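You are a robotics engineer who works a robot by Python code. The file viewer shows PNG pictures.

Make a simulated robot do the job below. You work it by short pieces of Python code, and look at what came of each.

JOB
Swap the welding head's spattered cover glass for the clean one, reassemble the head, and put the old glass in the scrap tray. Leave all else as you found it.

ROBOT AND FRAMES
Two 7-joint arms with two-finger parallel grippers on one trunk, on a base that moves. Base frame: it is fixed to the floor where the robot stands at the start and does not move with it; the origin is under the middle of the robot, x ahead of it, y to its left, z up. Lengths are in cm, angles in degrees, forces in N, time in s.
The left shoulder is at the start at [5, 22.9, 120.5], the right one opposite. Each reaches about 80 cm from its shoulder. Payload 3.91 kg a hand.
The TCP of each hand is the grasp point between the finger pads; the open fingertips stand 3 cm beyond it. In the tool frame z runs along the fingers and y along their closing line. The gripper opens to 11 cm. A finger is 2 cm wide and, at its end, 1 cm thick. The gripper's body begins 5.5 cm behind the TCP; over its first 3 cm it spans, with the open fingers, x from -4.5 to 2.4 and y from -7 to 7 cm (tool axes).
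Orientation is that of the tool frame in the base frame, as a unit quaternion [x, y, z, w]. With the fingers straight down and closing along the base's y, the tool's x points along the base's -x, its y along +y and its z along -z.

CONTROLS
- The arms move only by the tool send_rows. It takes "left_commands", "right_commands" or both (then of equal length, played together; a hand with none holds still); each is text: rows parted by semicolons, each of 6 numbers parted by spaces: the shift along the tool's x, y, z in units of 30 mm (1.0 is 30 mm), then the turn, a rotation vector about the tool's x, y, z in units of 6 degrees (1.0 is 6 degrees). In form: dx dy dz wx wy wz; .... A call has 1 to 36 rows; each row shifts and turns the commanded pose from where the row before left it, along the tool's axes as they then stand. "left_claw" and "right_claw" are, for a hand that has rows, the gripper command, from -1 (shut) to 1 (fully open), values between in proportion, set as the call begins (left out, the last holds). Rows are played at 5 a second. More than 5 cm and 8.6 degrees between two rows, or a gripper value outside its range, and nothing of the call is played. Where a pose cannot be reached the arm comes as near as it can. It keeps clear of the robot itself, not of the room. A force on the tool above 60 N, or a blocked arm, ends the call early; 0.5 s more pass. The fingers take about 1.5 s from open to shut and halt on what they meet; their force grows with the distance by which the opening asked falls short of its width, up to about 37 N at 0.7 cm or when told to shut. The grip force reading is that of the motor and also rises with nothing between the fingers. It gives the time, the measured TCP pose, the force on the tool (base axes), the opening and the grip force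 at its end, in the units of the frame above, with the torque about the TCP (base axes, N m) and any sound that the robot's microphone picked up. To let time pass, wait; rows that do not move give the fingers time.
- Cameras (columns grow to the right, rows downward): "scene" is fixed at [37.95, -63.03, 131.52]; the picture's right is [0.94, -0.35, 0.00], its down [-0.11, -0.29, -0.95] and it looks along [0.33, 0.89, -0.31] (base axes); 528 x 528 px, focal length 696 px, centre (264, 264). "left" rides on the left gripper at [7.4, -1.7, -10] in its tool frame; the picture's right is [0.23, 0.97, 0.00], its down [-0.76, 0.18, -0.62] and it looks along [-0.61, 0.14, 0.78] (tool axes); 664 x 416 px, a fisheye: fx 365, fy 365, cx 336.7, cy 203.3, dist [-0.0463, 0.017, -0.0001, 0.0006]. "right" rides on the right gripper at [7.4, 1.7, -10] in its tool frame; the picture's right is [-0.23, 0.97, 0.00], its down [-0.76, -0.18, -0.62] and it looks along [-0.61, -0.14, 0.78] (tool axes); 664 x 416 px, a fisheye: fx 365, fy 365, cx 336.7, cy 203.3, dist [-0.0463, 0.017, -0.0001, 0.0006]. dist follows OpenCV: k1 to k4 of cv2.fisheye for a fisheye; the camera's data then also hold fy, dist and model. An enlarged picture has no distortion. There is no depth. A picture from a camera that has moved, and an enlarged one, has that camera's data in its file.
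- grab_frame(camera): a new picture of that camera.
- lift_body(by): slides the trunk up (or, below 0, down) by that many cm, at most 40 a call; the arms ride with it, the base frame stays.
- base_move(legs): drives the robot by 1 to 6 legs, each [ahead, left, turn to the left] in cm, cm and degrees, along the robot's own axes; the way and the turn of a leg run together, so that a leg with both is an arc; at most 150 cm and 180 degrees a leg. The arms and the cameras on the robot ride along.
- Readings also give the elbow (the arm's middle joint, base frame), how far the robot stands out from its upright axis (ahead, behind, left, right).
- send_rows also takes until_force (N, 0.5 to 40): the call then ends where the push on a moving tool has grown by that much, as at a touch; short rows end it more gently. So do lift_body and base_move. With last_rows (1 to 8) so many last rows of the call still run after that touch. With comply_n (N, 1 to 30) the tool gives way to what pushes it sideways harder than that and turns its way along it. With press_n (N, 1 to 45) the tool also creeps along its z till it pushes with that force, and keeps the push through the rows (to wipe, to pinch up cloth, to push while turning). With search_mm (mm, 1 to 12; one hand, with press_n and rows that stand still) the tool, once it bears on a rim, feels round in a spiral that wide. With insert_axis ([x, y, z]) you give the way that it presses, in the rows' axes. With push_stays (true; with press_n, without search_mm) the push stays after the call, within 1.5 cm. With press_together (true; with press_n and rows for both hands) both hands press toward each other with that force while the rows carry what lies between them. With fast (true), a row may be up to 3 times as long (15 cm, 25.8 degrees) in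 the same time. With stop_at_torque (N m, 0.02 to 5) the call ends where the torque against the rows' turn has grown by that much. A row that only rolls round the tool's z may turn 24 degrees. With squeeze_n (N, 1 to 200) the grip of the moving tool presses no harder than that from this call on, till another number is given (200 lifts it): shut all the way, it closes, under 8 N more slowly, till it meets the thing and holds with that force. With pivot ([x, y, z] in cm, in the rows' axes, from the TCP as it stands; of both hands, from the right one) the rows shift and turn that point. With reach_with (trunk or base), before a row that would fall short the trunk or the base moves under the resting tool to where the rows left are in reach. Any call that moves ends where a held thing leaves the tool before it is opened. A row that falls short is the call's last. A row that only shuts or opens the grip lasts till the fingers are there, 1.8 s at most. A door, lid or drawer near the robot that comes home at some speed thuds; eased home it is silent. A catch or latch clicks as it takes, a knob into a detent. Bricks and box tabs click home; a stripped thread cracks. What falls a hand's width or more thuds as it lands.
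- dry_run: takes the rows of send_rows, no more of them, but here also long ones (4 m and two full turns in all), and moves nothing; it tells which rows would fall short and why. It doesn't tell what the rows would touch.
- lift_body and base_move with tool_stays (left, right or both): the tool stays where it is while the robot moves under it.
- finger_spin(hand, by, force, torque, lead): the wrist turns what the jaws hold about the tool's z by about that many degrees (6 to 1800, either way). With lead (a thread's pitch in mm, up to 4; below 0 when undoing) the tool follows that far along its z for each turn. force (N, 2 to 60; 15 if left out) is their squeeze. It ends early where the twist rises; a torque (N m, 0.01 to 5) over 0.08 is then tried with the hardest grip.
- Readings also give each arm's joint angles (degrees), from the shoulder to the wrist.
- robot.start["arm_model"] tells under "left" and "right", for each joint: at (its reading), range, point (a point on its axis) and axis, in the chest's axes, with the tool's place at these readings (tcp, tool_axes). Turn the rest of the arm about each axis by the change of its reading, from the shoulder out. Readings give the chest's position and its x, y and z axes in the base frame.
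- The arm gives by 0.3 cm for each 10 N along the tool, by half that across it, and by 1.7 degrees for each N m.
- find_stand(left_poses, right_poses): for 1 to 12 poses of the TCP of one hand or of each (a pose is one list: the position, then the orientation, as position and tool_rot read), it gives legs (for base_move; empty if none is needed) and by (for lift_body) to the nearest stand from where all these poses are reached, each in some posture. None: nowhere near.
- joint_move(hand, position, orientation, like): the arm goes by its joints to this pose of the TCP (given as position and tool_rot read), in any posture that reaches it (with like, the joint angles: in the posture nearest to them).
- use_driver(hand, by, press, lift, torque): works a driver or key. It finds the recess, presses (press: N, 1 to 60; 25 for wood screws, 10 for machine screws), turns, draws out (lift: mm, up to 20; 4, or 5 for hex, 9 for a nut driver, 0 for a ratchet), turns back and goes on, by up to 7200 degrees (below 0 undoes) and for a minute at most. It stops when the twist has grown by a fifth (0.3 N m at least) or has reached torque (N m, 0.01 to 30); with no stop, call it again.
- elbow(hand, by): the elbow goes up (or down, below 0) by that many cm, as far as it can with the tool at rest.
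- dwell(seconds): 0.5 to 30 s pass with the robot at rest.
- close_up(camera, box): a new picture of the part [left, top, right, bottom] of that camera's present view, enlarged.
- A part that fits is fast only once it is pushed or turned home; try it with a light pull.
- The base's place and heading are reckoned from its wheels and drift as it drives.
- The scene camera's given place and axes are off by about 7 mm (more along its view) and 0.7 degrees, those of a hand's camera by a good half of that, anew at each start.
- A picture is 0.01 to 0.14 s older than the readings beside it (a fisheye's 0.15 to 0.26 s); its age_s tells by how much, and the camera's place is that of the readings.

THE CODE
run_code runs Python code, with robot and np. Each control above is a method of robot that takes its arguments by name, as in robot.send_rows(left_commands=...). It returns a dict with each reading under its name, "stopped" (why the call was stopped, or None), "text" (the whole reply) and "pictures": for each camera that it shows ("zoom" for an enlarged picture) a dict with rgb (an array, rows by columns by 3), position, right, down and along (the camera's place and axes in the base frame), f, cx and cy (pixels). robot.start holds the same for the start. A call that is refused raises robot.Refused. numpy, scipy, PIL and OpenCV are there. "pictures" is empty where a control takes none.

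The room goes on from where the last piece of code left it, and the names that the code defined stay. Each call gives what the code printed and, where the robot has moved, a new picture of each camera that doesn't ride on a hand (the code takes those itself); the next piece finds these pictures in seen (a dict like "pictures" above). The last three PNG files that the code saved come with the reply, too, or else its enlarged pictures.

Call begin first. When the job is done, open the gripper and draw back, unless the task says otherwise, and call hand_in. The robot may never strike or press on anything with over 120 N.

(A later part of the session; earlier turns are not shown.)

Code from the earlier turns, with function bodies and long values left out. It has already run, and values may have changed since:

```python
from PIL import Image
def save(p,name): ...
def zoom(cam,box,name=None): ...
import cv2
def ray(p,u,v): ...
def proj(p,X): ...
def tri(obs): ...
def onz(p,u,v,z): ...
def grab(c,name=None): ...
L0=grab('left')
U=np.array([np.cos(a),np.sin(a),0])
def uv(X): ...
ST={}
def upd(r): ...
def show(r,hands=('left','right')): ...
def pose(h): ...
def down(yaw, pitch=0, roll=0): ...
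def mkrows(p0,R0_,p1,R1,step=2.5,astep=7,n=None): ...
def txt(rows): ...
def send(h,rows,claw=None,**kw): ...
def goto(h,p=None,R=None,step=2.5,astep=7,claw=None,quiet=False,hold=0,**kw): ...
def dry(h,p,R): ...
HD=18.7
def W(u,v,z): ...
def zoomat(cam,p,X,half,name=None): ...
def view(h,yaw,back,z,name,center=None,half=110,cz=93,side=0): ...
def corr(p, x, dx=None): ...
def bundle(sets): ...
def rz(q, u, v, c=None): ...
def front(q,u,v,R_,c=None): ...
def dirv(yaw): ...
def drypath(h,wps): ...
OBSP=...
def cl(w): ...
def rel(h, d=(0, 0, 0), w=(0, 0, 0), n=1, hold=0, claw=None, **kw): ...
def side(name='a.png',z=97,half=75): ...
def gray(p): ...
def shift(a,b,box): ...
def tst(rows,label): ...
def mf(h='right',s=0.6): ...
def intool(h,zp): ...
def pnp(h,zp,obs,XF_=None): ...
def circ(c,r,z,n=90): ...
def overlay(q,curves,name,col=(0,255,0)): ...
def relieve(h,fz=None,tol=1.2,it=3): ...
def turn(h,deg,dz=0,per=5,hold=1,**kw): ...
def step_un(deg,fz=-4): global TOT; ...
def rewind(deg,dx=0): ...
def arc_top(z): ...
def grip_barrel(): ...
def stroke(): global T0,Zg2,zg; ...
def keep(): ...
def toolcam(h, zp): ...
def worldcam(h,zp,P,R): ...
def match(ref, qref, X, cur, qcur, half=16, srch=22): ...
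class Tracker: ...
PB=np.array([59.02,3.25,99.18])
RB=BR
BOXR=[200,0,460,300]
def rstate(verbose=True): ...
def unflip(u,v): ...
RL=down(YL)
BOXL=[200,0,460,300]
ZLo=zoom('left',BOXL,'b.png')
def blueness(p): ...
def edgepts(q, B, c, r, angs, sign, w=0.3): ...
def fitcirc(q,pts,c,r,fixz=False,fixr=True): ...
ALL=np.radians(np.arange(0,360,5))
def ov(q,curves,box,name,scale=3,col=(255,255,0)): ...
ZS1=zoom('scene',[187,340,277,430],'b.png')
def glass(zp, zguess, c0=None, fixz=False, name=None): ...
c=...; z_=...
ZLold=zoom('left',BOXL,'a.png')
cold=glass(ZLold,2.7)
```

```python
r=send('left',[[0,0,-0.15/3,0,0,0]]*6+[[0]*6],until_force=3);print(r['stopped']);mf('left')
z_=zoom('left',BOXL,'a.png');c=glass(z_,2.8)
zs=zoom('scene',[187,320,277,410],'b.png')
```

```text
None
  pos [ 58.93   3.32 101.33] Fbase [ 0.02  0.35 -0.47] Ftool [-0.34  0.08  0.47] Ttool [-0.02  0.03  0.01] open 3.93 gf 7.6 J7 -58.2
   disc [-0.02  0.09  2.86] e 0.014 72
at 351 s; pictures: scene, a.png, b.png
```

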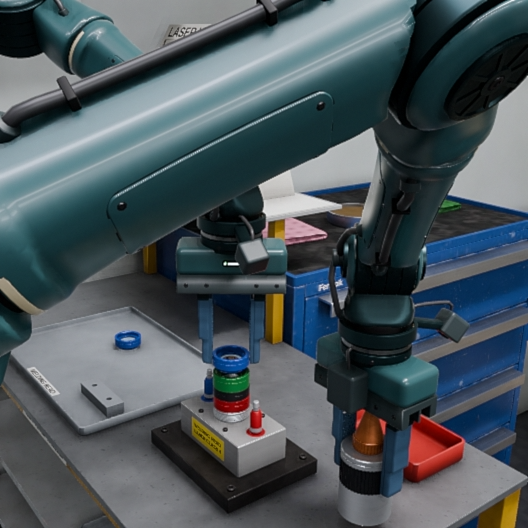

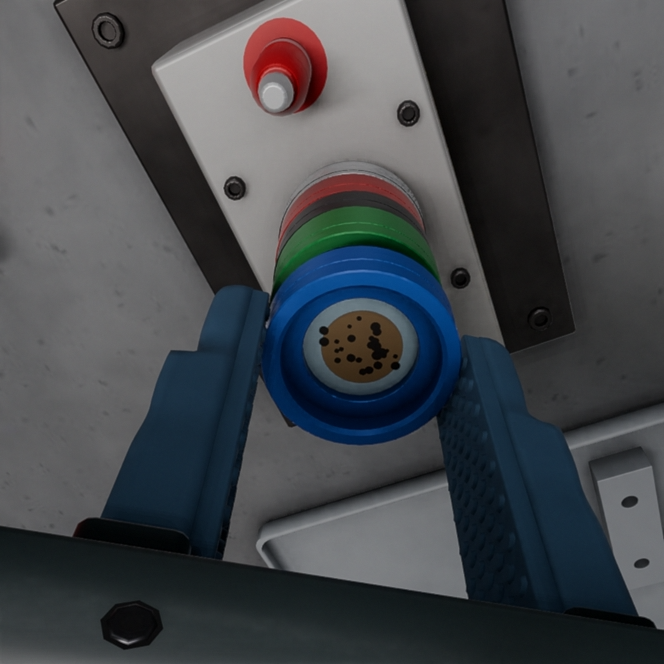

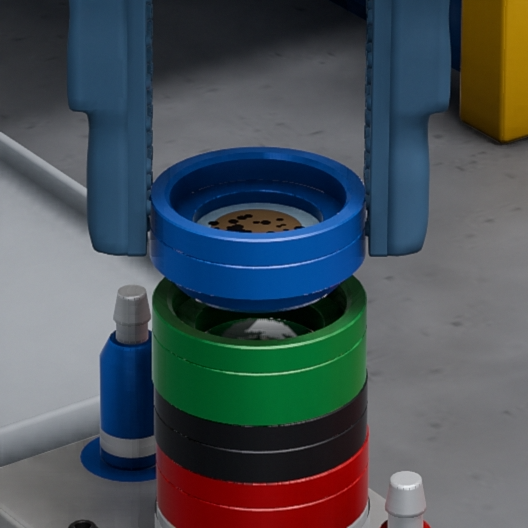

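```python
for u,v in [(246,30),(520,22),(498,184),(273,192),(417,143)]:print(uv(onz(L0,u,v,87.2)))
send('left',[[0,0,-0.8/3,0,0,0]]*5)
RT=down(HD+10)
wps=[(W(57,-4,105),down(HD+30)),(W(59,7,100),RT),(W(59,7,92.5),RT)]
t=drypath('left',wps+[(W(59,7,89.5),RT)]);print(t)
if t.startswith('every'):
    for w in wps:goto('left',*w,step=1.8)
    mf('left');print(uv(np.array(ST['left_elbow'])));save(grab('left'),'a.png');c=glass(zoom('left',BOXL),2.8)
```

```text
[44.83 -0.79 87.2 ]
[44.82 30.44 87.2 ]
[68.16 30.55 87.2 ]
[67.16 -1.39 87.2 ]
[60.97 18.02 87.2 ]
every row is in reach
t 354.5 stopped: None
  left [55.61, 13.5, 104.97] q [-0.411, 0.912, -0.002, 0.0] F [0.5, 0.3, 0.1] T [0.0, 0.0, 0.0] open 3.93 gf 7.6 J [124.3, 26.5, -126.3, 103.4, -62.5, 66.5, -89.1]
   err [ 0.12 -0.12 -0.03] [-0.21 -0.09 -0.18]
t 356.3 stopped: None
  left [53.77, 24.85, 100.3] q [-0.251, 0.968, 0.001, 0.003] F [0.3, 0.3, -0.3] T [0.03, 0.0, 0.02] open 3.93 gf 7.6 J [115.5, 44.2, -125.4, 103.1, -75.8, 70.0, -119.1]
   err [-0.27  0.15  0.3 ] [ 0.2  -0.3   0.37]
t 357.8 stopped: None
  left [54.1, 24.83, 92.55] q [-0.246, 0.969, 0.0, -0.001] F [1.1, -0.1, -1.3] T [-0.06, -0.02, 0.02] open 3.93 gf 8.0 J [104.0, 42.9, -124.8, 100.1, -83.3, 63.7, -118.0]
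   err [0.06 0.13 0.05] [-0.03  0.11 -0.21]
  pos [54.1  24.84 92.6 ] Fbase [ 0.02  0.04 -0.23] Ftool [-0.04  0.03  0.23] Ttool [-0.03 -0.01 -0.  ] open 3.93 gf 7.5 J7 -118.1
[ 40.66  27.22 124.6 ]
   disc [-0.03  0.09  2.88] e 0.013 72
at 358 s; pictures: scene, a.png
```

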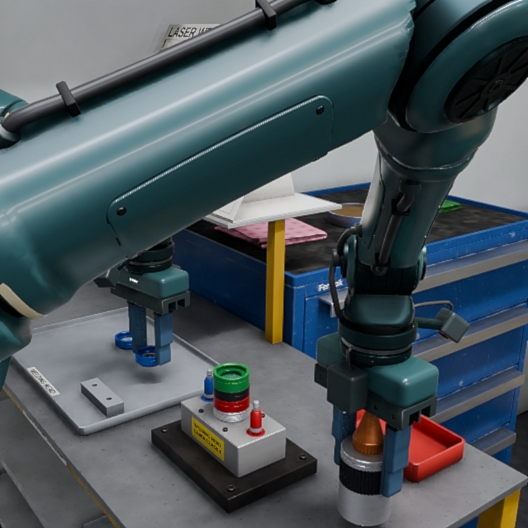

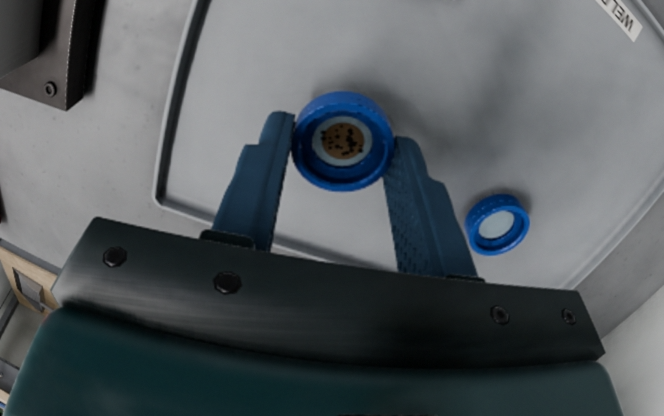

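```python
r=send('left',[[0,0,0.12/3,0,0,0]]*28,until_force=2);print(r['stopped']);F=mf('left')
c=glass(zoom('left',BOXL),2.8)
zs=zoom('scene',[105,310,185,390],'b.png')
```

```text
stopped in row 22 (left hand): the force on the tool changed by as much as was asked; the commanded pose now lies on the row's line, as far along as the tool got
  pos [54.09 24.73 90.02] Fbase [ 0.21 -0.01 -0.56] Ftool [-0.18 -0.11  0.56] Ttool [-0.01 -0.04  0.02] open 3.93 gf 7.5 J7 -117.6
   disc [-0.02  0.09  2.84] e 0.008 72
at 364 s; pictures: scene, b.png
```

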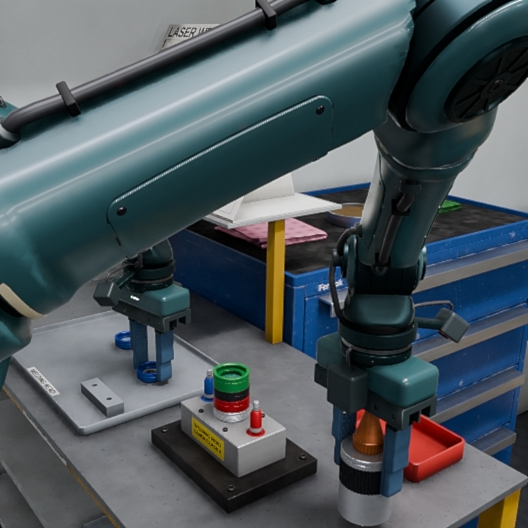

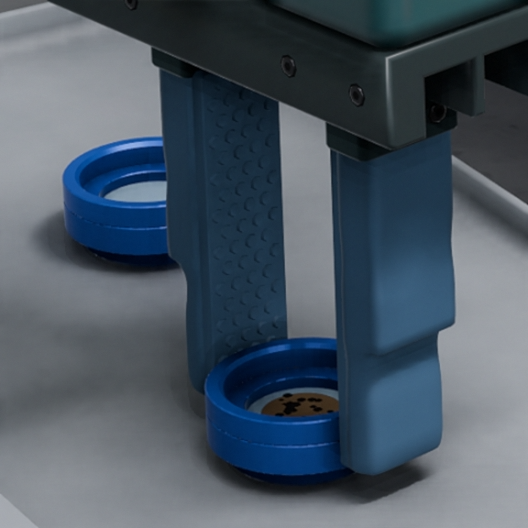

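```python
send('left',[[0,0,0.04/3,0,0,0]]+[[0]*6]);mf('left')
send('left',[[0]*6]*6,claw=cl(5.6));POLD=pose('left')
c=glass(zoom('left',BOXL),2.8)
send('left',[[0,0,-1/3,0,0,0]]*4)
t=drypath('left',[(W(60.8,18,94),RT),(W(60.8,18,90),RT)]);print(t)
goto('left',W(60.8,18,94),RT,step=1.8,hold=1);mf('left');print(uv(np.array(ST['left_elbow'])))
z_=zoom('left',BOXL,'a.png')
```

```text
pos [54.09 24.73 90.03] Fbase [-0.15  0.18 -0.4 ] Ftool [0.05 0.23 0.4 ] Ttool [ 0.04 -0.   -0.01] open 3.93 gf 7.1 J7 -117.6
   disc [0.   0.09 2.81] e 0.008 72
every row is in reach
t 369.4 stopped: None
  left [52.33, 35.67, 93.81] q [-0.246, 0.969, -0.001, -0.001] F [0.1, -0.2, 0.1] T [-0.01, -0.02, 0.02] open 5.62 gf 0.1 J [102.4, 55.2, -121.4, 91.9, -83.0, 68.8, -137.1]
   err [-0.06 -0.05 -0.19] [-0.14  0.08 -0.21]
  pos [52.36 35.65 93.8 ] Fbase [ 0.04 -0.15  0.08] Ftool [ 0.04 -0.15 -0.08] Ttool [-0.02 -0.    0.01] open 5.62 gf 0.0 J7 -137.0
[ 36.06  31.19 123.63]
at 370 s; pictures: scene, a.png
```

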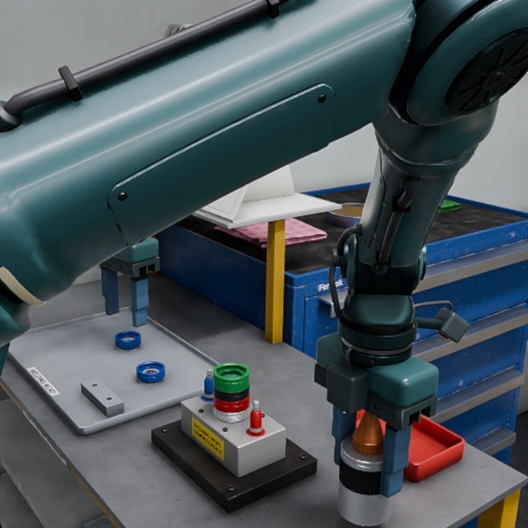

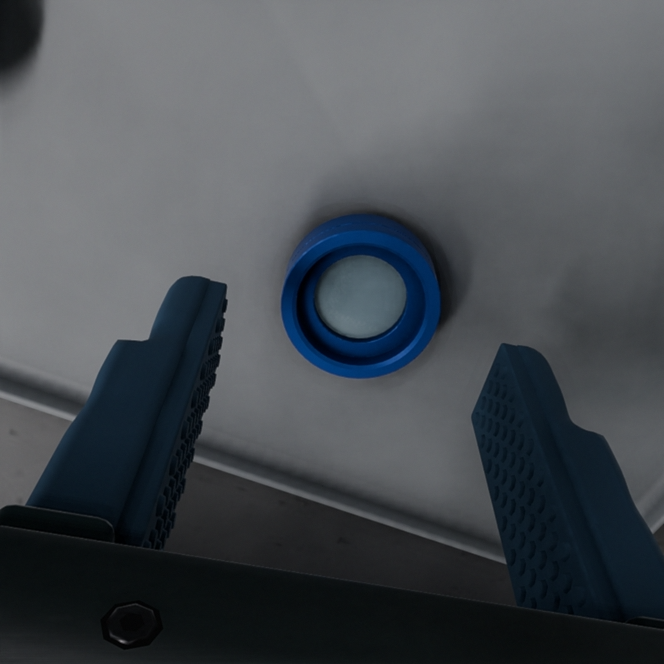

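```python
TG=np.array([-0.02,0.09,2.78])
q=toolcam('left',z_);c0=onz(q,361,297,6.6);print(c0)
c=glass(z_,6.6,c0)
d=c-TG-[0,0,1.3]
send('left',[list(d/3/3)+[0,0,0]]*3+[[0]*6]*2);c=glass(zoom('left',BOXL),4.1,TG+[0,0,1.3])
for i in range(4):
    d=c-TG
    if np.abs(d).max()<0.07:break
    n=int(np.ceil(np.linalg.norm(d)/0.4))
    r=send('left',[list(d/3/n)+[0,0,0]]*n+[[0]*6]*2,until_force=3)
    if r['stopped']:print(r['stopped']);break
    c=glass(zoom('left',BOXL),2.8,TG)
mf('left')
r=send('left',[[0]*6]*9,claw=-1,squeeze_n=6);mf('left')
ZLnew=zoom('left',BOXL,'a.png');cnew=glass(ZLnew,2.8,TG)
zs=zoom('scene',[95,300,175,380],'b.png')
```

```text
[-0.54  0.3   6.6 ]
   disc [-0.61  0.28  6.66] e 0.007 72
   disc [-0.04  0.3   4.23] e 0.007 72
   disc [-0.05  0.13  2.73] e 0.008 72
  pos [52.86 36.16 89.95] Fbase [ 0.01 -0.12 -0.19] Ftool [ 0.05 -0.11  0.19] Ttool [-0.    0.01  0.01] open 5.62 gf 0.0 J7 -138.2
  pos [52.89 36.2  89.93] Fbase [-0.04  0.34  0.03] Ftool [-0.13  0.32 -0.03] Ttool [-0.03 -0.01  0.02] open 3.92 gf 5.3 J7 -138.2
   disc [-0.02  0.1   2.75] e 0.007 72
at 377 s; pictures: scene, a.png, b.png
```

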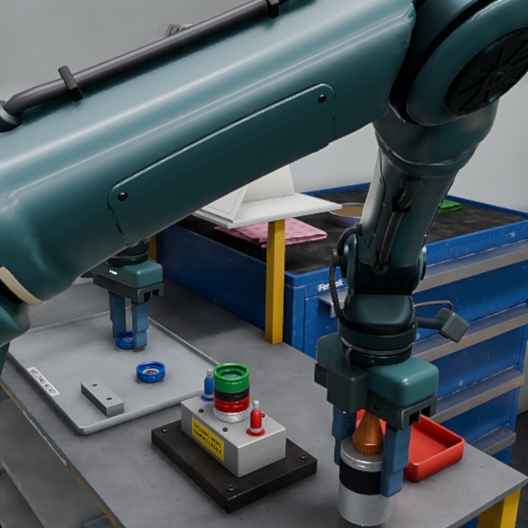

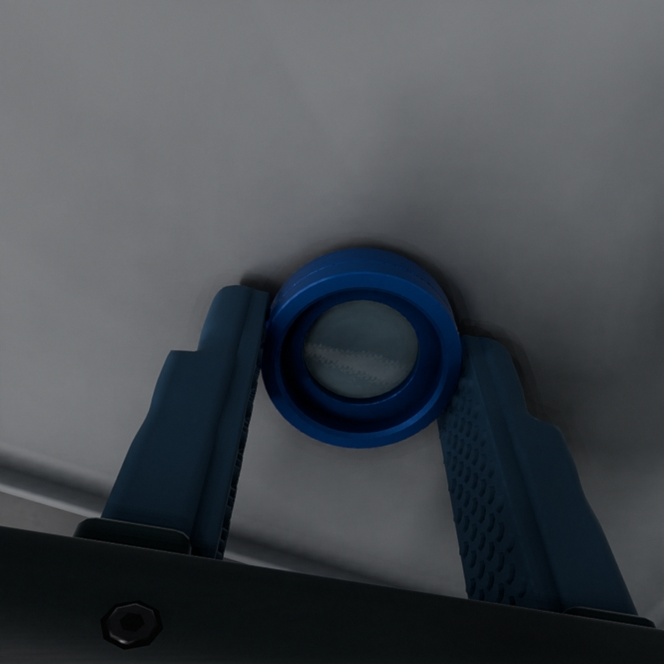

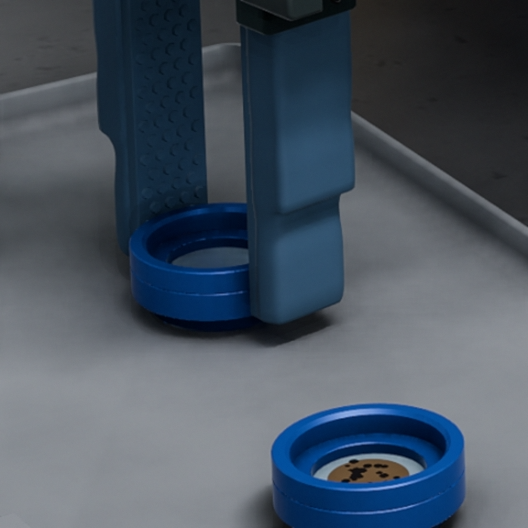

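```python
send('left',[[0,0,-0.5/3,0,0,0]]*2+[[0,0,-1.2/3,0,0,0]]*4)
PLr=np.array([59.0,3.40,100.37])
TL=Tracker('left',ZLold,PLr,RL,{'P4':(99,33,88.37),'B4':(231,197,92.12),'B1':(414,119,92.1),'B2':(467,290,92.1),'P2':(547,328,88.25),'red':(273,104,95.6)})
wps=[(W(59,7,103.5),RT),(W(57.5,-5,104.5),down(HD+35)),(PLr+[0,0,3.5],RL)]
t=drypath('left',wps);print(t)
if t.startswith('every'):
    for w in wps:goto('left',*w,step=1.8)
    mf('left');z_=zoom('left',BOXL,'a.png');c=glass(z_,2.8,TG);P=TL.locate(z_,verbose=True);print(P-PLr)
    zs=zoom('scene',[187,320,277,410],'b.png')
```

```text
every row is in reach
t 380.8 stopped: None
  left [54.04, 24.58, 103.45] q [-0.251, 0.968, 0.0, 0.001] F [-0.3, 0.1, 0.2] T [-0.01, 0.0, 0.01] open 3.92 gf 6.1 J [112.1, 46.5, -115.7, 102.4, -77.1, 77.9, -118.7]
   err [ 0.   -0.12 -0.05] [ 0.03 -0.11  0.37]
t 382.6 stopped: None
  left [56.16, 12.89, 104.51] q [-0.452, 0.892, -0.001, -0.001] F [-0.3, -0.3, -0.4] T [-0.03, 0.02, -0.01] open 3.92 gf 5.5 J [112.3, 29.7, -112.8, 102.0, -72.9, 75.4, -79.0]
   err [-0.12  0.07  0.01] [-0.15  0.05  0.05]
t 384.4 stopped: None
  left [59.06, 3.46, 103.87] q [-0.589, 0.808, 0.001, 0.0] F [-0.2, 0.1, -0.8] T [0.0, 0.03, -0.01] open 3.92 gf 6.1 J [111.1, 12.5, -111.8, 92.4, -69.3, 73.4, -53.9]
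   err [0.06 0.06 0.  ] [ 0.09  0.07 -0.52]
  pos [ 59.07   3.47 103.87] Fbase [-0.07 -0.04 -0.04] Ftool [0.06 0.05 0.04] Ttool [ 0.04 -0.01 -0.  ] open 3.92 gf 5.5 J7 -53.5
   disc [0.02 0.08 2.68] e 0.012 72
   trk ['B4', 'B1', 'B2', 'P2', 'red'] res [-0.22  0.2  -0.07  0.01  0.06  0.09 -0.13 -0.03  0.28 -0.22] rot [ 0.02 -0.04 -0.61]
[ 0.07 -0.01  3.53]
at 385 s; pictures: scene, a.png, b.png
```

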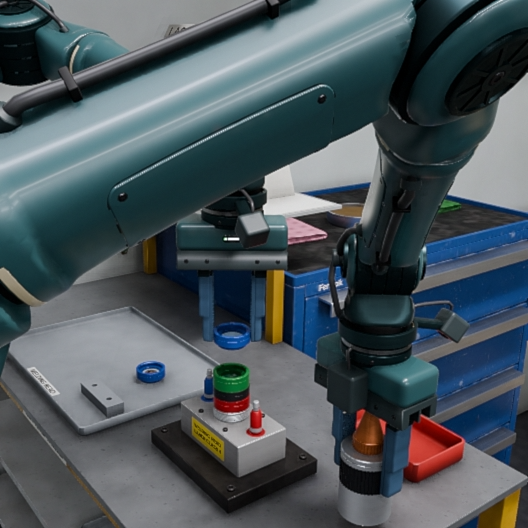

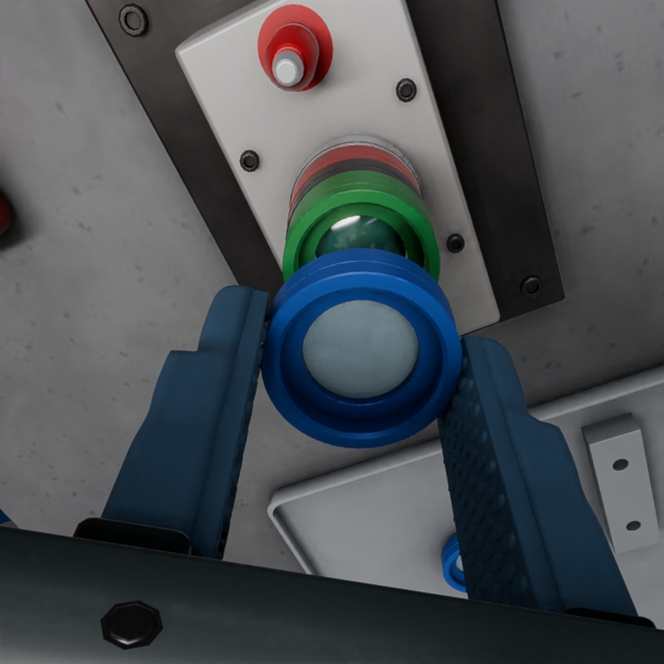

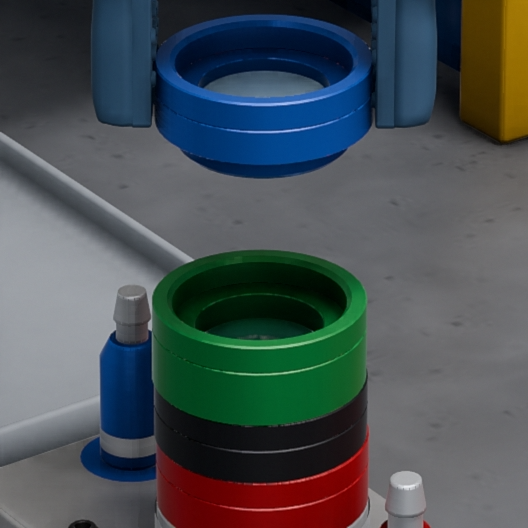

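```python
def greenness(p):
    a=p['rgb'].astype(np.float32)+2;return cv2.GaussianBlur((a[...,1]-a[...,0])/(a[...,1]+a[...,0]),(0,0),0.8)
qw=worldcam('left',z_,P,TL.Rl)
Cold=PLr+RL.apply(cold);print('old centre',Cold)
zg_=Cold[2]+0.7-1.19
ov(qw,[circ(Cold,2.03,zg_,70),circ(Cold,1.65,zg_,50)],(255,120,465,330),'a.png',scale=4)
# the same construction on the picture with the old glass seated
qo=worldcam('left',ZLold,PLr,RL)
ov(qo,[circ(Cold,2.03,zg_,70),circ(Cold,2.03,zg_+1.19,70),circ(Cold,1.65,zg_+1.19,50)],(255,240,465,450),'b.png',scale=4)
```

```text
old centre [58.92  3.43 97.53]
at 385 s; pictures: a.png, b.png
```

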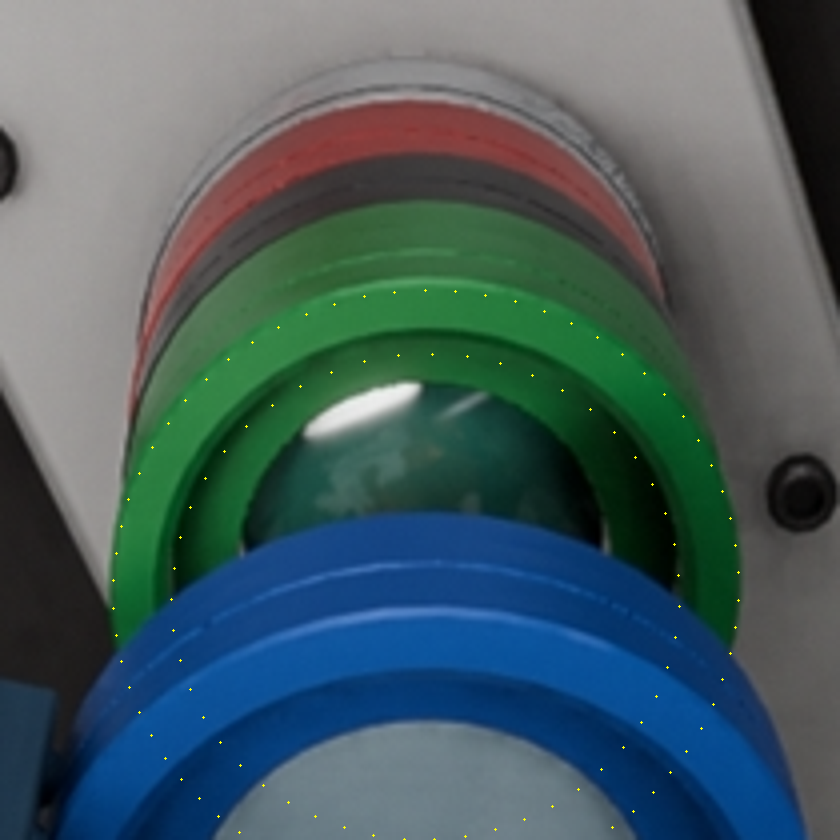

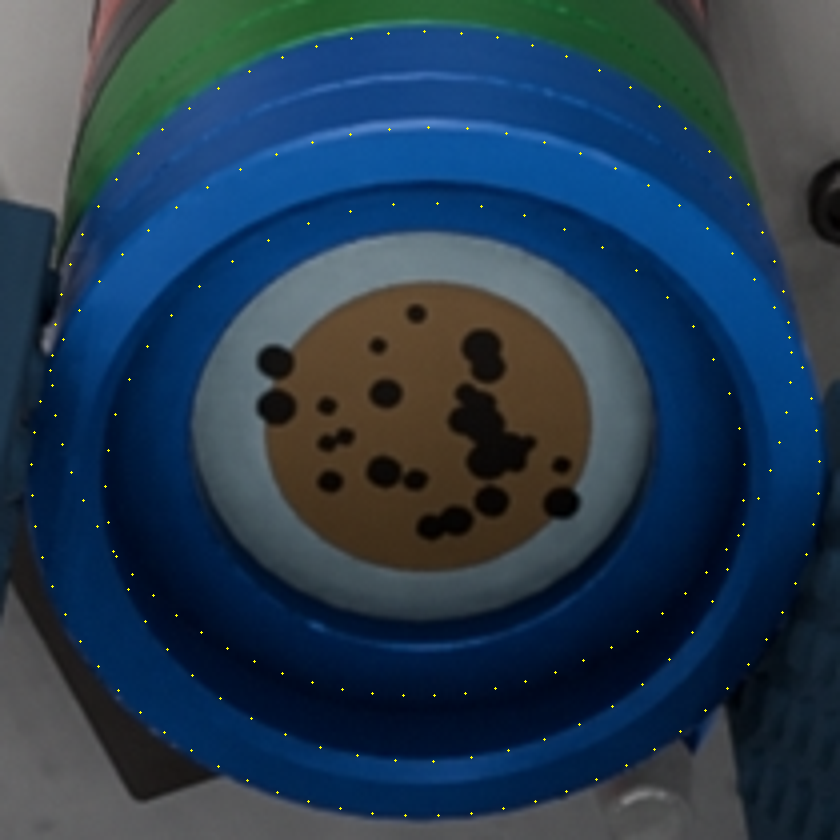

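```python
PT=PLr+RL.apply([0.02,0.04,0])+[0,0,-0.1]
def lstate():
    F=mf('left',0.5);z_=zoom('left',BOXL);P=TL.locate(z_);print('   off(tool)',RL.inv().apply(P-PT),'n',TL.n);return P,F,z_
rel('left',PT+[0,0,1.0]-P,w=(0,0,-0.5),n=5,hold=2);P,F,z_=lstate()
for i in range(4):
    e=PT+[0,0,0.85]-P
    if np.linalg.norm(e[:2])<0.045:break
    rel('left',[e[0],e[1],0.5*e[2]],hold=2);P,F,z_=lstate()
save(z_,'a.png');zs=zoom('scene',[187,320,277,410],'b.png')
```

```text
pos [ 59.01   3.35 101.14] Fbase [-0.11 -0.01  0.13] Ftool [ 0.04  0.1  -0.13] Ttool [ 0.05 -0.01  0.03] open 3.92 gf 6.2 J7 -52.0
   off(tool) [ 0.   -0.03 -0.92] n 6
at 387 s; pictures: scene, a.png, b.png
```

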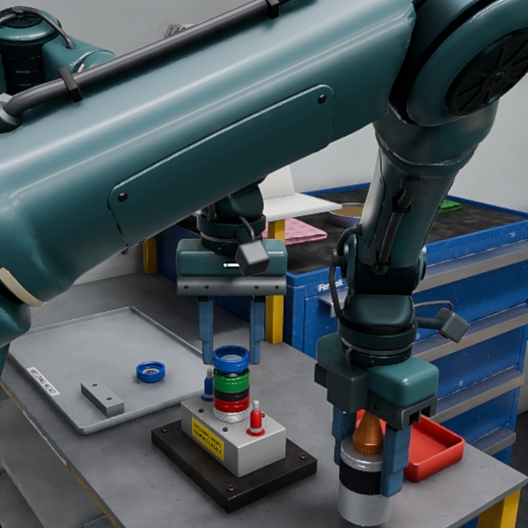

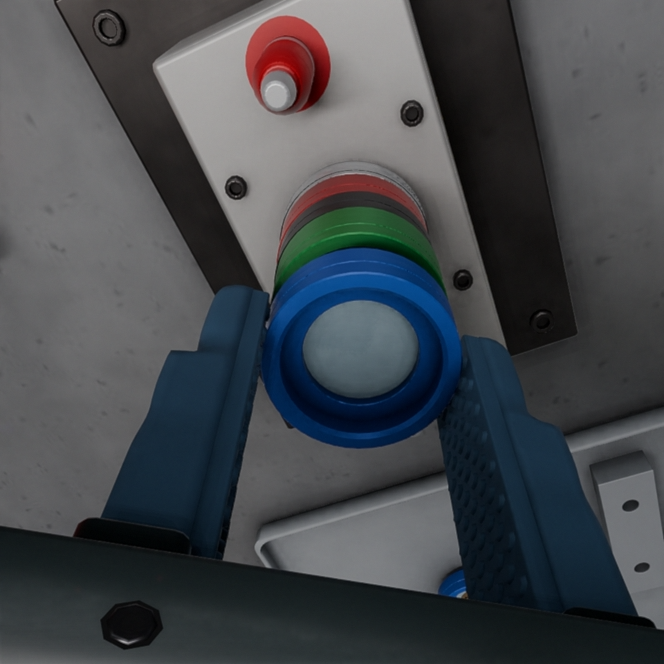

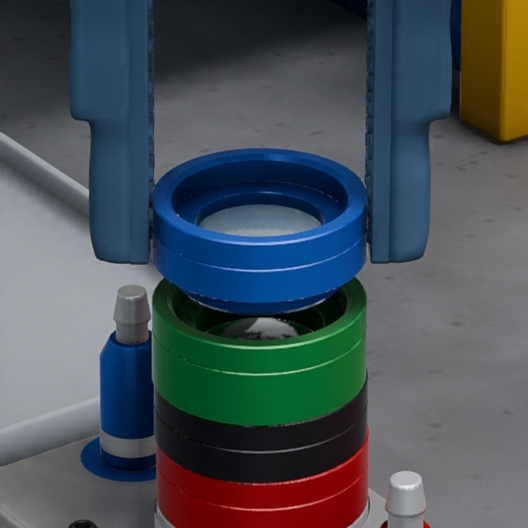

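```python
r=send('left',[[0,0,0.08/3,0,0,0]]*15,until_force=2.5);print(r['stopped'])
P,F,z_=lstate();c=glass(z_,2.8,TG)
save(z_,'a.png');zs=zoom('scene',[187,320,277,410],'b.png')
```

```text
stopped in row 13 (left hand): the force on the tool changed by as much as was asked; the commanded pose now lies on the row's line, as far along as the tool got
  pos [ 58.87   3.38 100.33] Fbase [0.62 0.14 0.59] Ftool [-0.32 -0.55 -0.59] Ttool [ 0.09 -0.05 -0.01] open 3.92 gf 4.8 J7 -51.6
   off(tool) [0.   0.01 0.04] n 6
   disc [0.   0.08 2.7 ] e 0.011 72
at 391 s; pictures: scene, a.png, b.png
```

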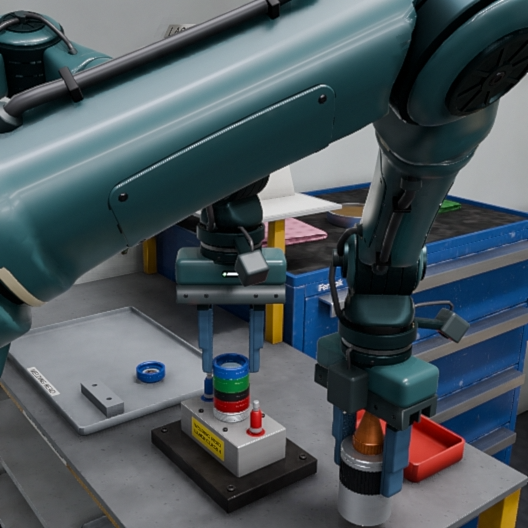

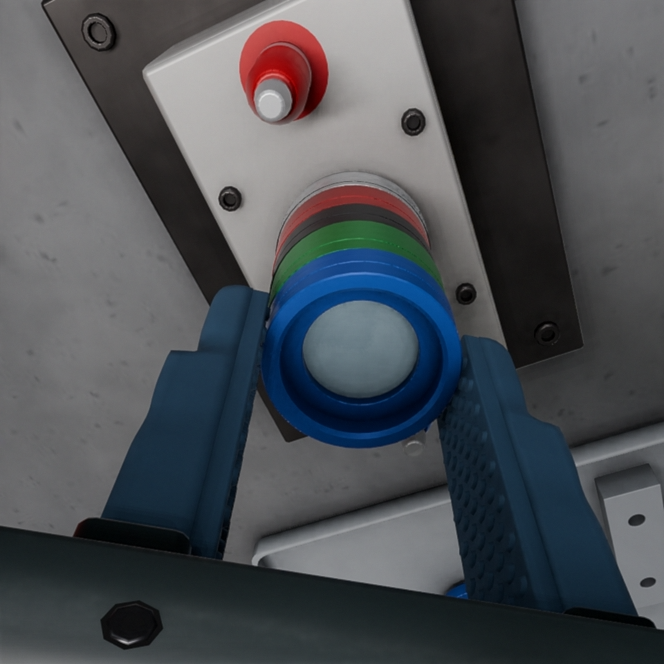

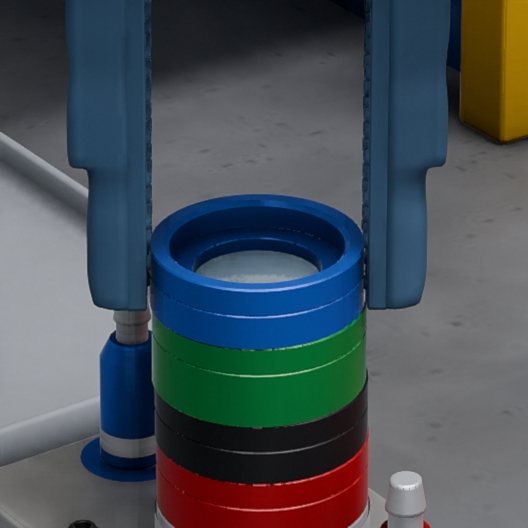

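```python
send('left',[[0,0,0.08/3,0,0,0]]+[[0]*6]);P,F,z_=lstate()
if F[2]>1.5:
    send('left',[[0,0,-min(F[2]/40,0.1)/3,0,0,0]]+[[0]*6])
send('left',[[0]*6]*6,claw=cl(5.6));mf('left')
send('left',[[0,0,-0.5/3,0,0,0]]*3+[[0,0,-1.2/3,0,0,0]]*3+[[0]*6]);mf('left')
z_=zoom('left',BOXL,'a.png');zs=zoom('scene',[187,340,277,430],'b.png')
d=np.abs(zs['rgb'].astype(int)-ZS1['rgb'].astype(int)).sum(2);Image.fromarray(np.clip(d*2,0,255).astype(np.uint8)).save('c.png')
```

```text
pos [ 58.88   3.35 100.33] Fbase [0.54 1.99 2.9 ] Ftool [-2.08  0.07 -2.89] Ttool [ 0.   -0.03 -0.01] open 3.92 gf 6.1 J7 -51.5
   off(tool) [0.02 0.01 0.03] n 6
  pos [ 58.89   3.31 100.33] Fbase [ 0.27 -0.03  0.24] Ftool [-0.05 -0.27 -0.24] Ttool [-0.01 -0.01  0.01] open 5.59 gf 0.0 J7 -51.5
  pos [ 58.95   3.15 105.4 ] Fbase [-0.09  0.11 -0.07] Ftool [-0.08  0.12  0.07] Ttool [-0.02 -0.02 -0.03] open 5.59 gf 0.1 J7 -52.5
at 397 s; pictures: scene, a.png, b.png, c.png
```

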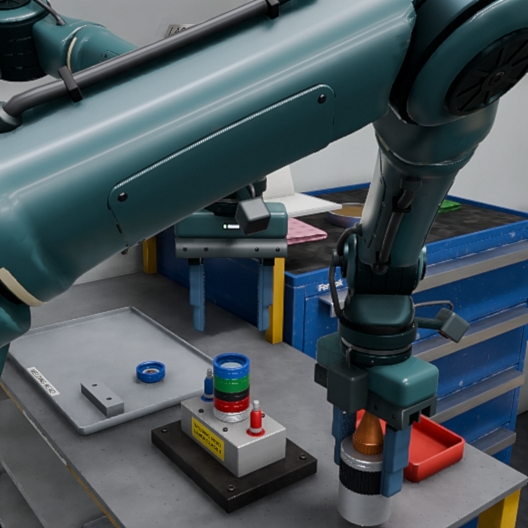

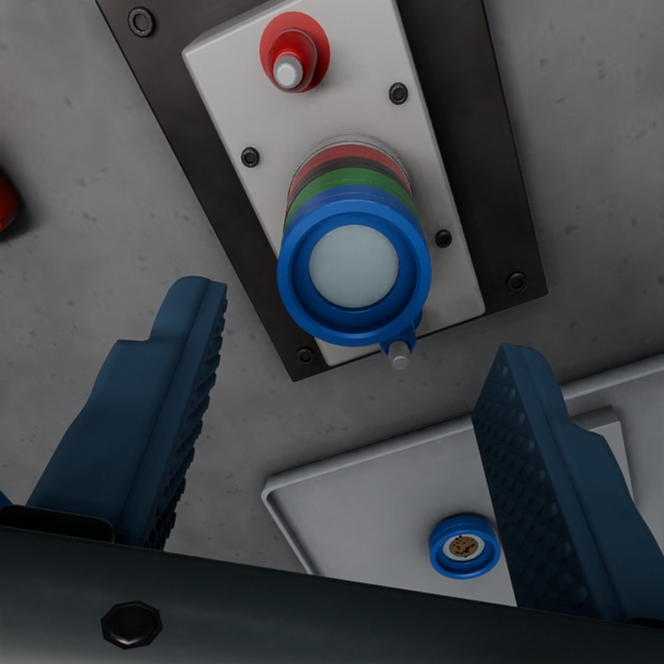

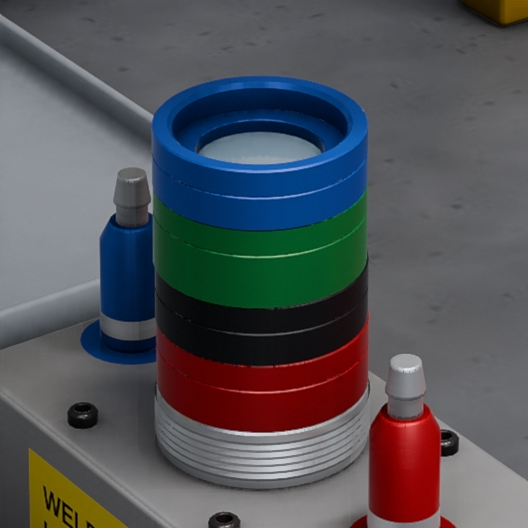

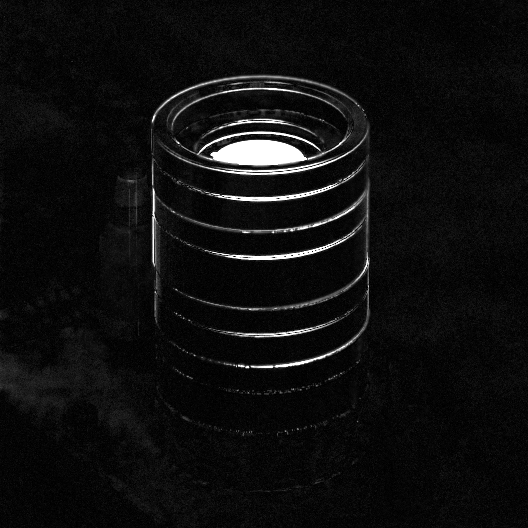

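```python
wps=[(W(54,-6,107),down(HD+10)),(W(52,0,104),down(HD-35,20)),(OBSP+0.5*U,down(HD-55,43))]
t=drypath('left',wps);print(t)
if t.startswith('every'):
    goto('left',*wps[0]);goto('left',*wps[1],claw=1);goto('left',*wps[2])
    print(uv(np.array(ST['left_elbow'])))
    mf();print(arc_top(zoom('right',BOXR)))
    wpr=[(W(61,-32,109.5),down(HD-180)),(W(61,-32,109.5),RB),(PB+[0,0,10],RB)]
    t=drypath('right',wpr);print(t)
    if t.startswith('every'):
        for w in wpr:goto('right',*w,step=1.5)
        P,F,sl,z_=rstate();save(z_,'b.png');print(arc_top(z_));side('a.png',z=98,half=65)
```

```text
every row is in reach
t 398.7 stopped: None
  left [53.21, 11.07, 106.69] q [-0.245, 0.969, -0.003, 0.003] F [-0.1, 0.5, 0.4] T [0.01, 0.01, 0.02] open 5.59 gf 0.1 J [112.8, 31.9, -107.2, 109.2, -73.3, 79.2, -97.6]
   err [-0.04  0.28 -0.31] [-0.25 -0.42 -0.32]
t 400.7 stopped: None
  left [49.44, 15.76, 104.32] q [0.136, 0.976, -0.025, 0.167] F [-0.5, -0.3, 0.3] T [0.01, 0.01, -0.01] open 11.02 gf 0.0 J [110.6, 54.5, -109.8, 130.4, -95.8, 65.2, -137.8]
   err [-0.07 -0.14  0.32] [-0.03  0.59  0.4 ]
t 402.1 stopped: None
  left [46.87, 14.89, 100.92] q [0.291, 0.883, -0.111, 0.351] F [0.3, 0.3, 0.4] T [-0.02, 0.0, -0.05] open 11.02 gf 0.2 J [98.8, 73.9, -114.6, 139.7, -114.6, 35.9, -160.8]
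   err [ 0.04  0.24 -0.08] [ 0.26 -0.44  0.01]
[ 27.54  36.13 121.55]
  pos [ 67.94 -11.67  94.76] Fbase [ 0.06  0.3  -2.37] Ftool [ 0.15 -0.27  2.37] Ttool [-0.    0.01  0.01] open 5.09 gf 17.9 J7 50.0
230.5
every row is in reach
t 405.1 stopped: None
  right [67.97, -12.0, 109.39] q [0.987, 0.161, 0.0, 0.001] F [0.4, 0.5, -2.7] T [-0.03, 0.0, -0.05] open 5.09 gf 18.1 J [123.7, 33.1, -122.3, 95.8, -62.9, 76.5, 51.6]
   err [ 0.11 -0.18 -0.11] [-0.11 -0.02 -0.17]
t 408.4 stopped: None
  right [67.81, -11.58, 109.57] q [0.492, 0.871, 0.0, -0.002] F [0.7, 0.0, -1.1] T [0.04, -0.01, -0.01] open 5.12 gf 18.4 J [115.6, 36.2, -110.4, 95.9, -70.0, 83.7, -47.3]
   err [-0.05  0.24  0.07] [0.06 0.1  0.41]
t 411.2 stopped: None
  right [58.98, 3.26, 109.16] q [0.494, 0.869, -0.001, -0.001] F [0.6, 0.0, -2.5] T [0.01, -0.01, -0.01] open 5.12 gf 17.9 J [113.9, 11.3, -106.3, 89.2, -65.9, 80.0, -29.5]
   err [-0.04  0.01 -0.02] [-0.1   0.06  0.1 ]
  pos [ 59.     3.24 109.17] Fbase [-0.12  0.03 -2.44] Ftool [ 0.09 -0.08  2.44] Ttool [ 0.03  0.01 -0.04] open 5.12 gf 18.6 J7 -29.5
   trk ['B2', 'B3'] res [-0.35  0.11  0.35 -0.07] rot [0.   0.   0.09]
   off [-0.06  0.09 10.12] slip [ 0.16 -0.74]
230.5
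at 412 s; pictures: scene, b.png, a.png
```

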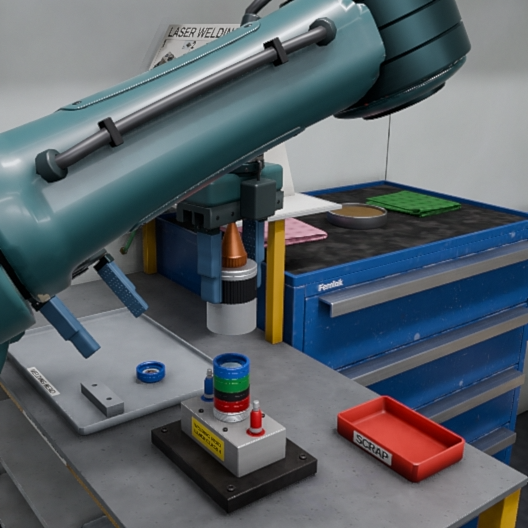

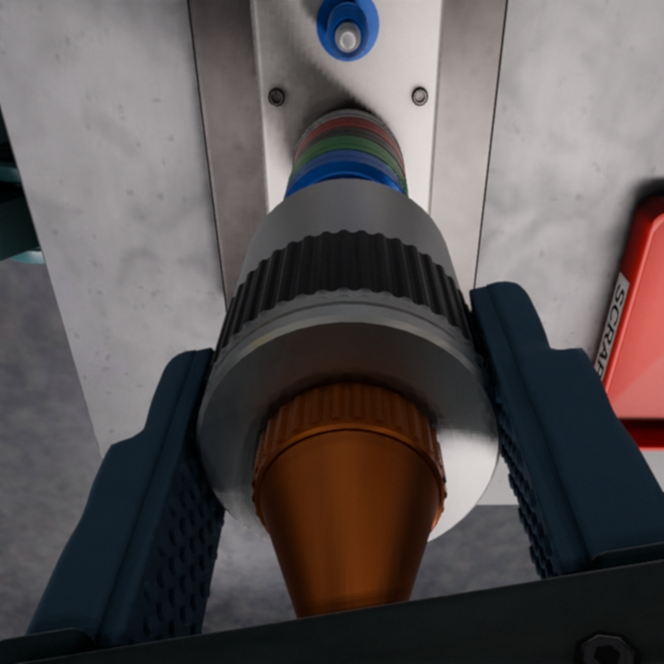

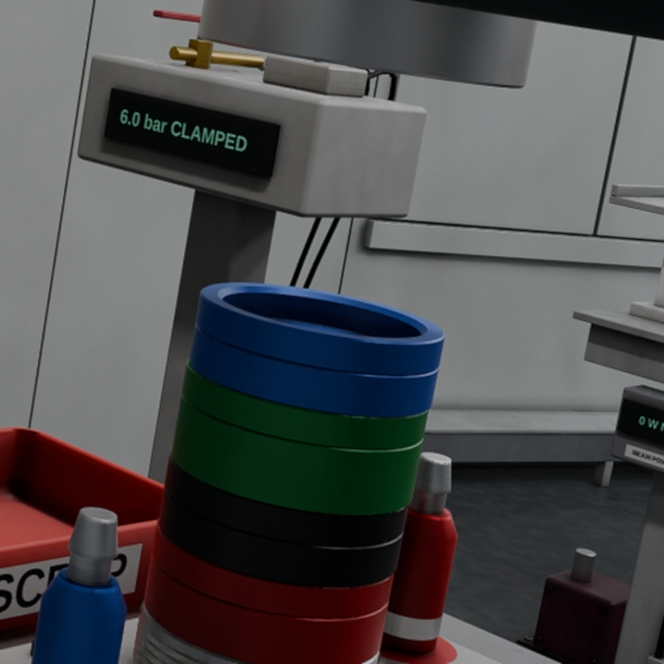

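```python
rel('right',PB+[0,0,7.2]-P,n=5,hold=2);P,F,sl,z_=rstate()
rel('right',PB+[0,0,6.5]-P,n=2,hold=2);P,F,sl,z_=rstate()
for i in range(3):
    e=PB-P
    if np.linalg.norm(e[:2])<0.05:break
    rel('right',[e[0],e[1],0],hold=2);P,F,sl,z_=rstate()
side('a.png',z=98,half=55);zs=zoom('scene',[187,320,277,410],'b.png')
```

```text
pos [ 59.07   3.06 106.24] Fbase [-0.17 -0.46 -2.69] Ftool [-0.31 -0.37  2.69] Ttool [ 0.03 -0.01 -0.03] open 5.12 gf 18.9 J7 -28.6
   trk ['B2', 'B3', 'blue'] res [-0.2   0.33  0.05  0.03  0.11 -0.26] rot [-0.03  0.01  0.07]
   off [ 0.06 -0.1   7.18] slip [ 0.18 -0.66]
  pos [ 58.99   3.14 105.58] Fbase [-0.2  -0.08 -2.42] Ftool [ 0.03 -0.21  2.42] Ttool [0.03 0.04 0.03] open 5.12 gf 18.8 J7 -28.3
   trk ['B2', 'B3', 'blue'] res [-0.31  0.3   0.05 -0.08  0.18 -0.13] rot [-0.02  0.02  0.1 ]
   off [ 0.   -0.01  6.52] slip [ 0.21 -0.61]
at 415 s; pictures: scene, a.png, b.png
```

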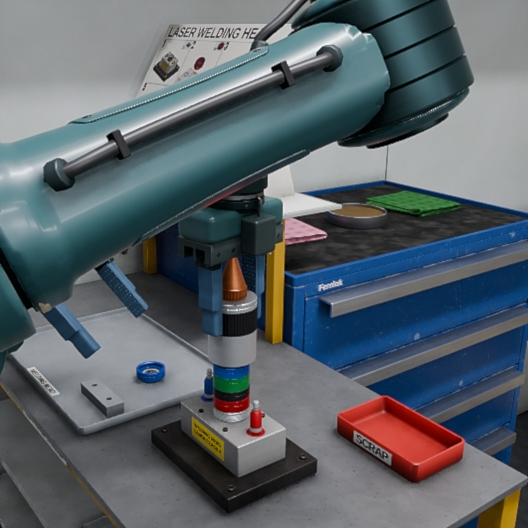

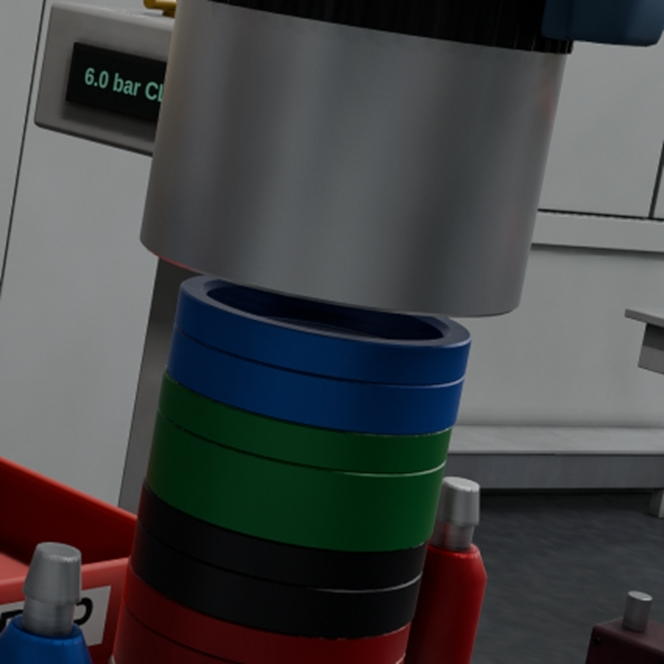

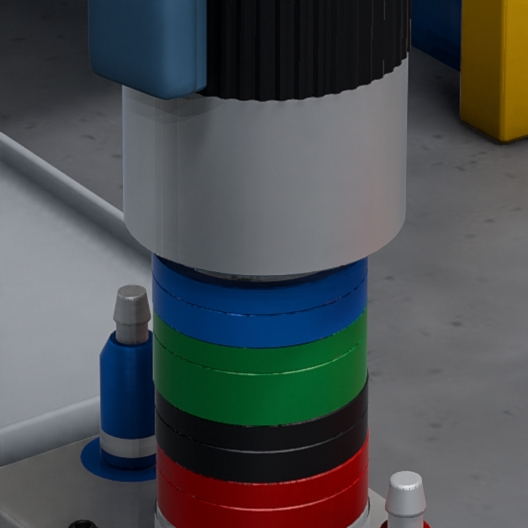

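```python
OFF=np.array([-0.05,0.02,0])
for zt2 in [5.7,4.8,3.8,2.8,1.8,1.0]:
    w=min(1,zt2/5)
    e=PB+OFF*w+[0,0,zt2]-P
    rows=[list(pose('right')[1].inv().apply([0.8*e[0],0.8*e[1],0])/3)+[0,0,0]]
    n=int(np.ceil(abs(e[2])/0.15));rows+=[list(pose('right')[1].inv().apply([0,0,e[2]/n])/3)+[0,0,0]]*n+[[0]*6]
    r=send('right',rows,until_force=2.5)
    if r['stopped']:print(r['stopped'])
    P,F,sl,z_=rstate(False)
    if r['stopped'] or np.linalg.norm(F-[0,0,-2.4])>2:break
side('a.png',z=95,half=55);save(z_,'b.png')
```

```text
pos [ 58.9    3.22 104.79] Fbase [ 0.23  0.01 -2.36] Ftool [-0.11  0.21  2.36] Ttool [-0.01  0.   -0.02] open 5.12 gf 18.1 J7 -27.8
   off [-0.14 -0.04  5.66] slip [ 0.22 -1.04]
  pos [ 58.94   3.33 103.93] Fbase [ 0.22  0.08 -2.68] Ftool [-0.05  0.24  2.68] Ttool [-0.01  0.01 -0.  ] open 5.12 gf 18.2 J7 -27.8
   off [-0.02  0.01  4.82] slip [ 0.36 -1.42]
  pos [ 59.     3.29 102.81] Fbase [-0.19  0.02 -2.64] Ftool [ 0.11 -0.15  2.64] Ttool [ 0.05 -0.02 -0.01] open 5.12 gf 18.2 J7 -27.6
   off [0.03 0.04 3.74] slip [ 0.51 -1.83]
  pos [ 58.8    3.23 101.91] Fbase [ 0.18 -0.3  -2.4 ] Ftool [-0.35  0.01  2.4 ] Ttool [-0.04  0.    0.01] open 5.12 gf 18.5 J7 -27.1
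   off [-0.09  0.02  2.83] slip [0.55 0.01]
  pos [ 59.03   3.25 100.96] Fbase [-0.03 -0.09 -2.7 ] Ftool [-0.06 -0.06  2.7 ] Ttool [0.06 0.01 0.  ] open 5.12 gf 18.7 J7 -27.2
   off [-0.06 -0.03  1.84] slip [ 0.58 -0.17]
  pos [ 59.01   3.3  100.12] Fbase [-0.16  0.33 -2.61] Ftool [0.36 0.04 2.61] Ttool [-0.01  0.03  0.01] open 5.12 gf 18.4 J7 -27.3
   off [0.08 0.04 0.96] slip [ 0.28 -0.45]
at 430 s; pictures: scene, a.png, b.png
```

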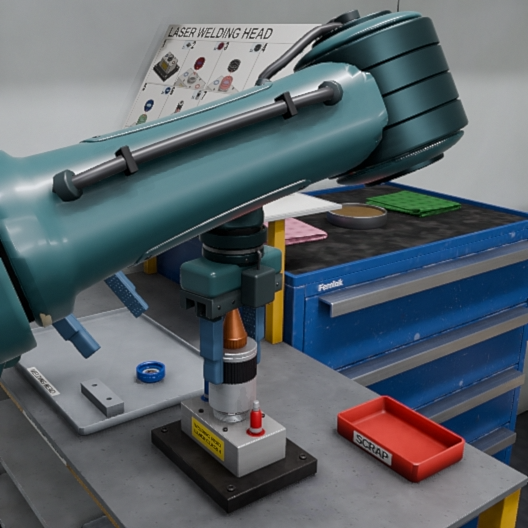

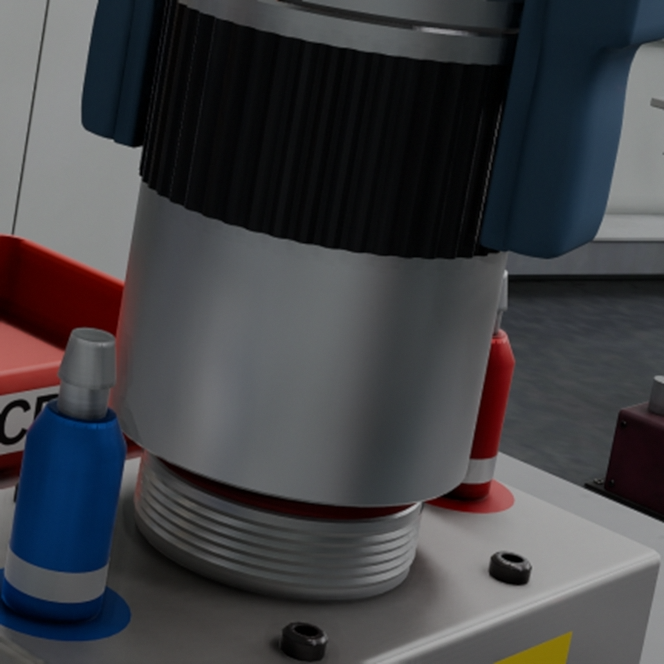

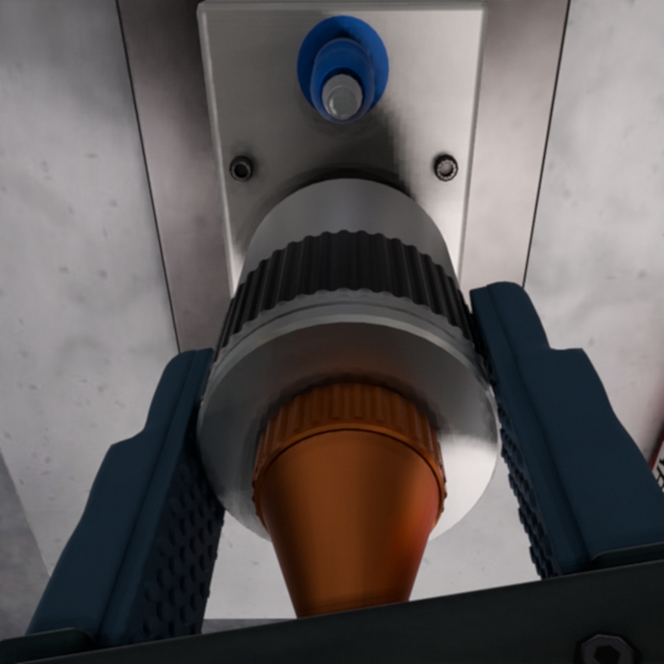

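```python
for i in range(3):
    e=PB-P
    if np.linalg.norm(e[:2])<0.05:break
    rel('right',[0.8*e[0],0.8*e[1],0],hold=2);P,F,sl,z_=rstate(False)
r=send('right',[[0,0,0.08/3,0,0,0]]*17,until_force=4);print(r['stopped'])
P,F,sl,z_=rstate(False)
side('a.png',z=95,half=55);save(z_,'b.png')
```

```text
pos [ 59.08   3.22 100.13] Fbase [ 0.37  0.19 -3.07] Ftool [-0.03  0.42  3.07] Ttool [ 0.04 -0.   -0.03] open 5.12 gf 18.3 J7 -27.1
   off [0.02 0.   0.98] slip [ 0.32 -0.42]
stopped in row 14 (right hand): the force on the tool changed by as much as was asked; the commanded pose now lies on the row's line, as far along as the tool got
  pos [58.97  3.25 99.13] Fbase [-0.07 -0.01 -2.49] Ftool [ 0.03 -0.06  2.49] Ttool [-0.09 -0.01 -0.03] open 5.12 gf 17.9 J7 -26.7
   off [-0.01  0.01  0.03] slip [ 0.26 -1.22]
at 435 s; pictures: scene, a.png, b.png
```

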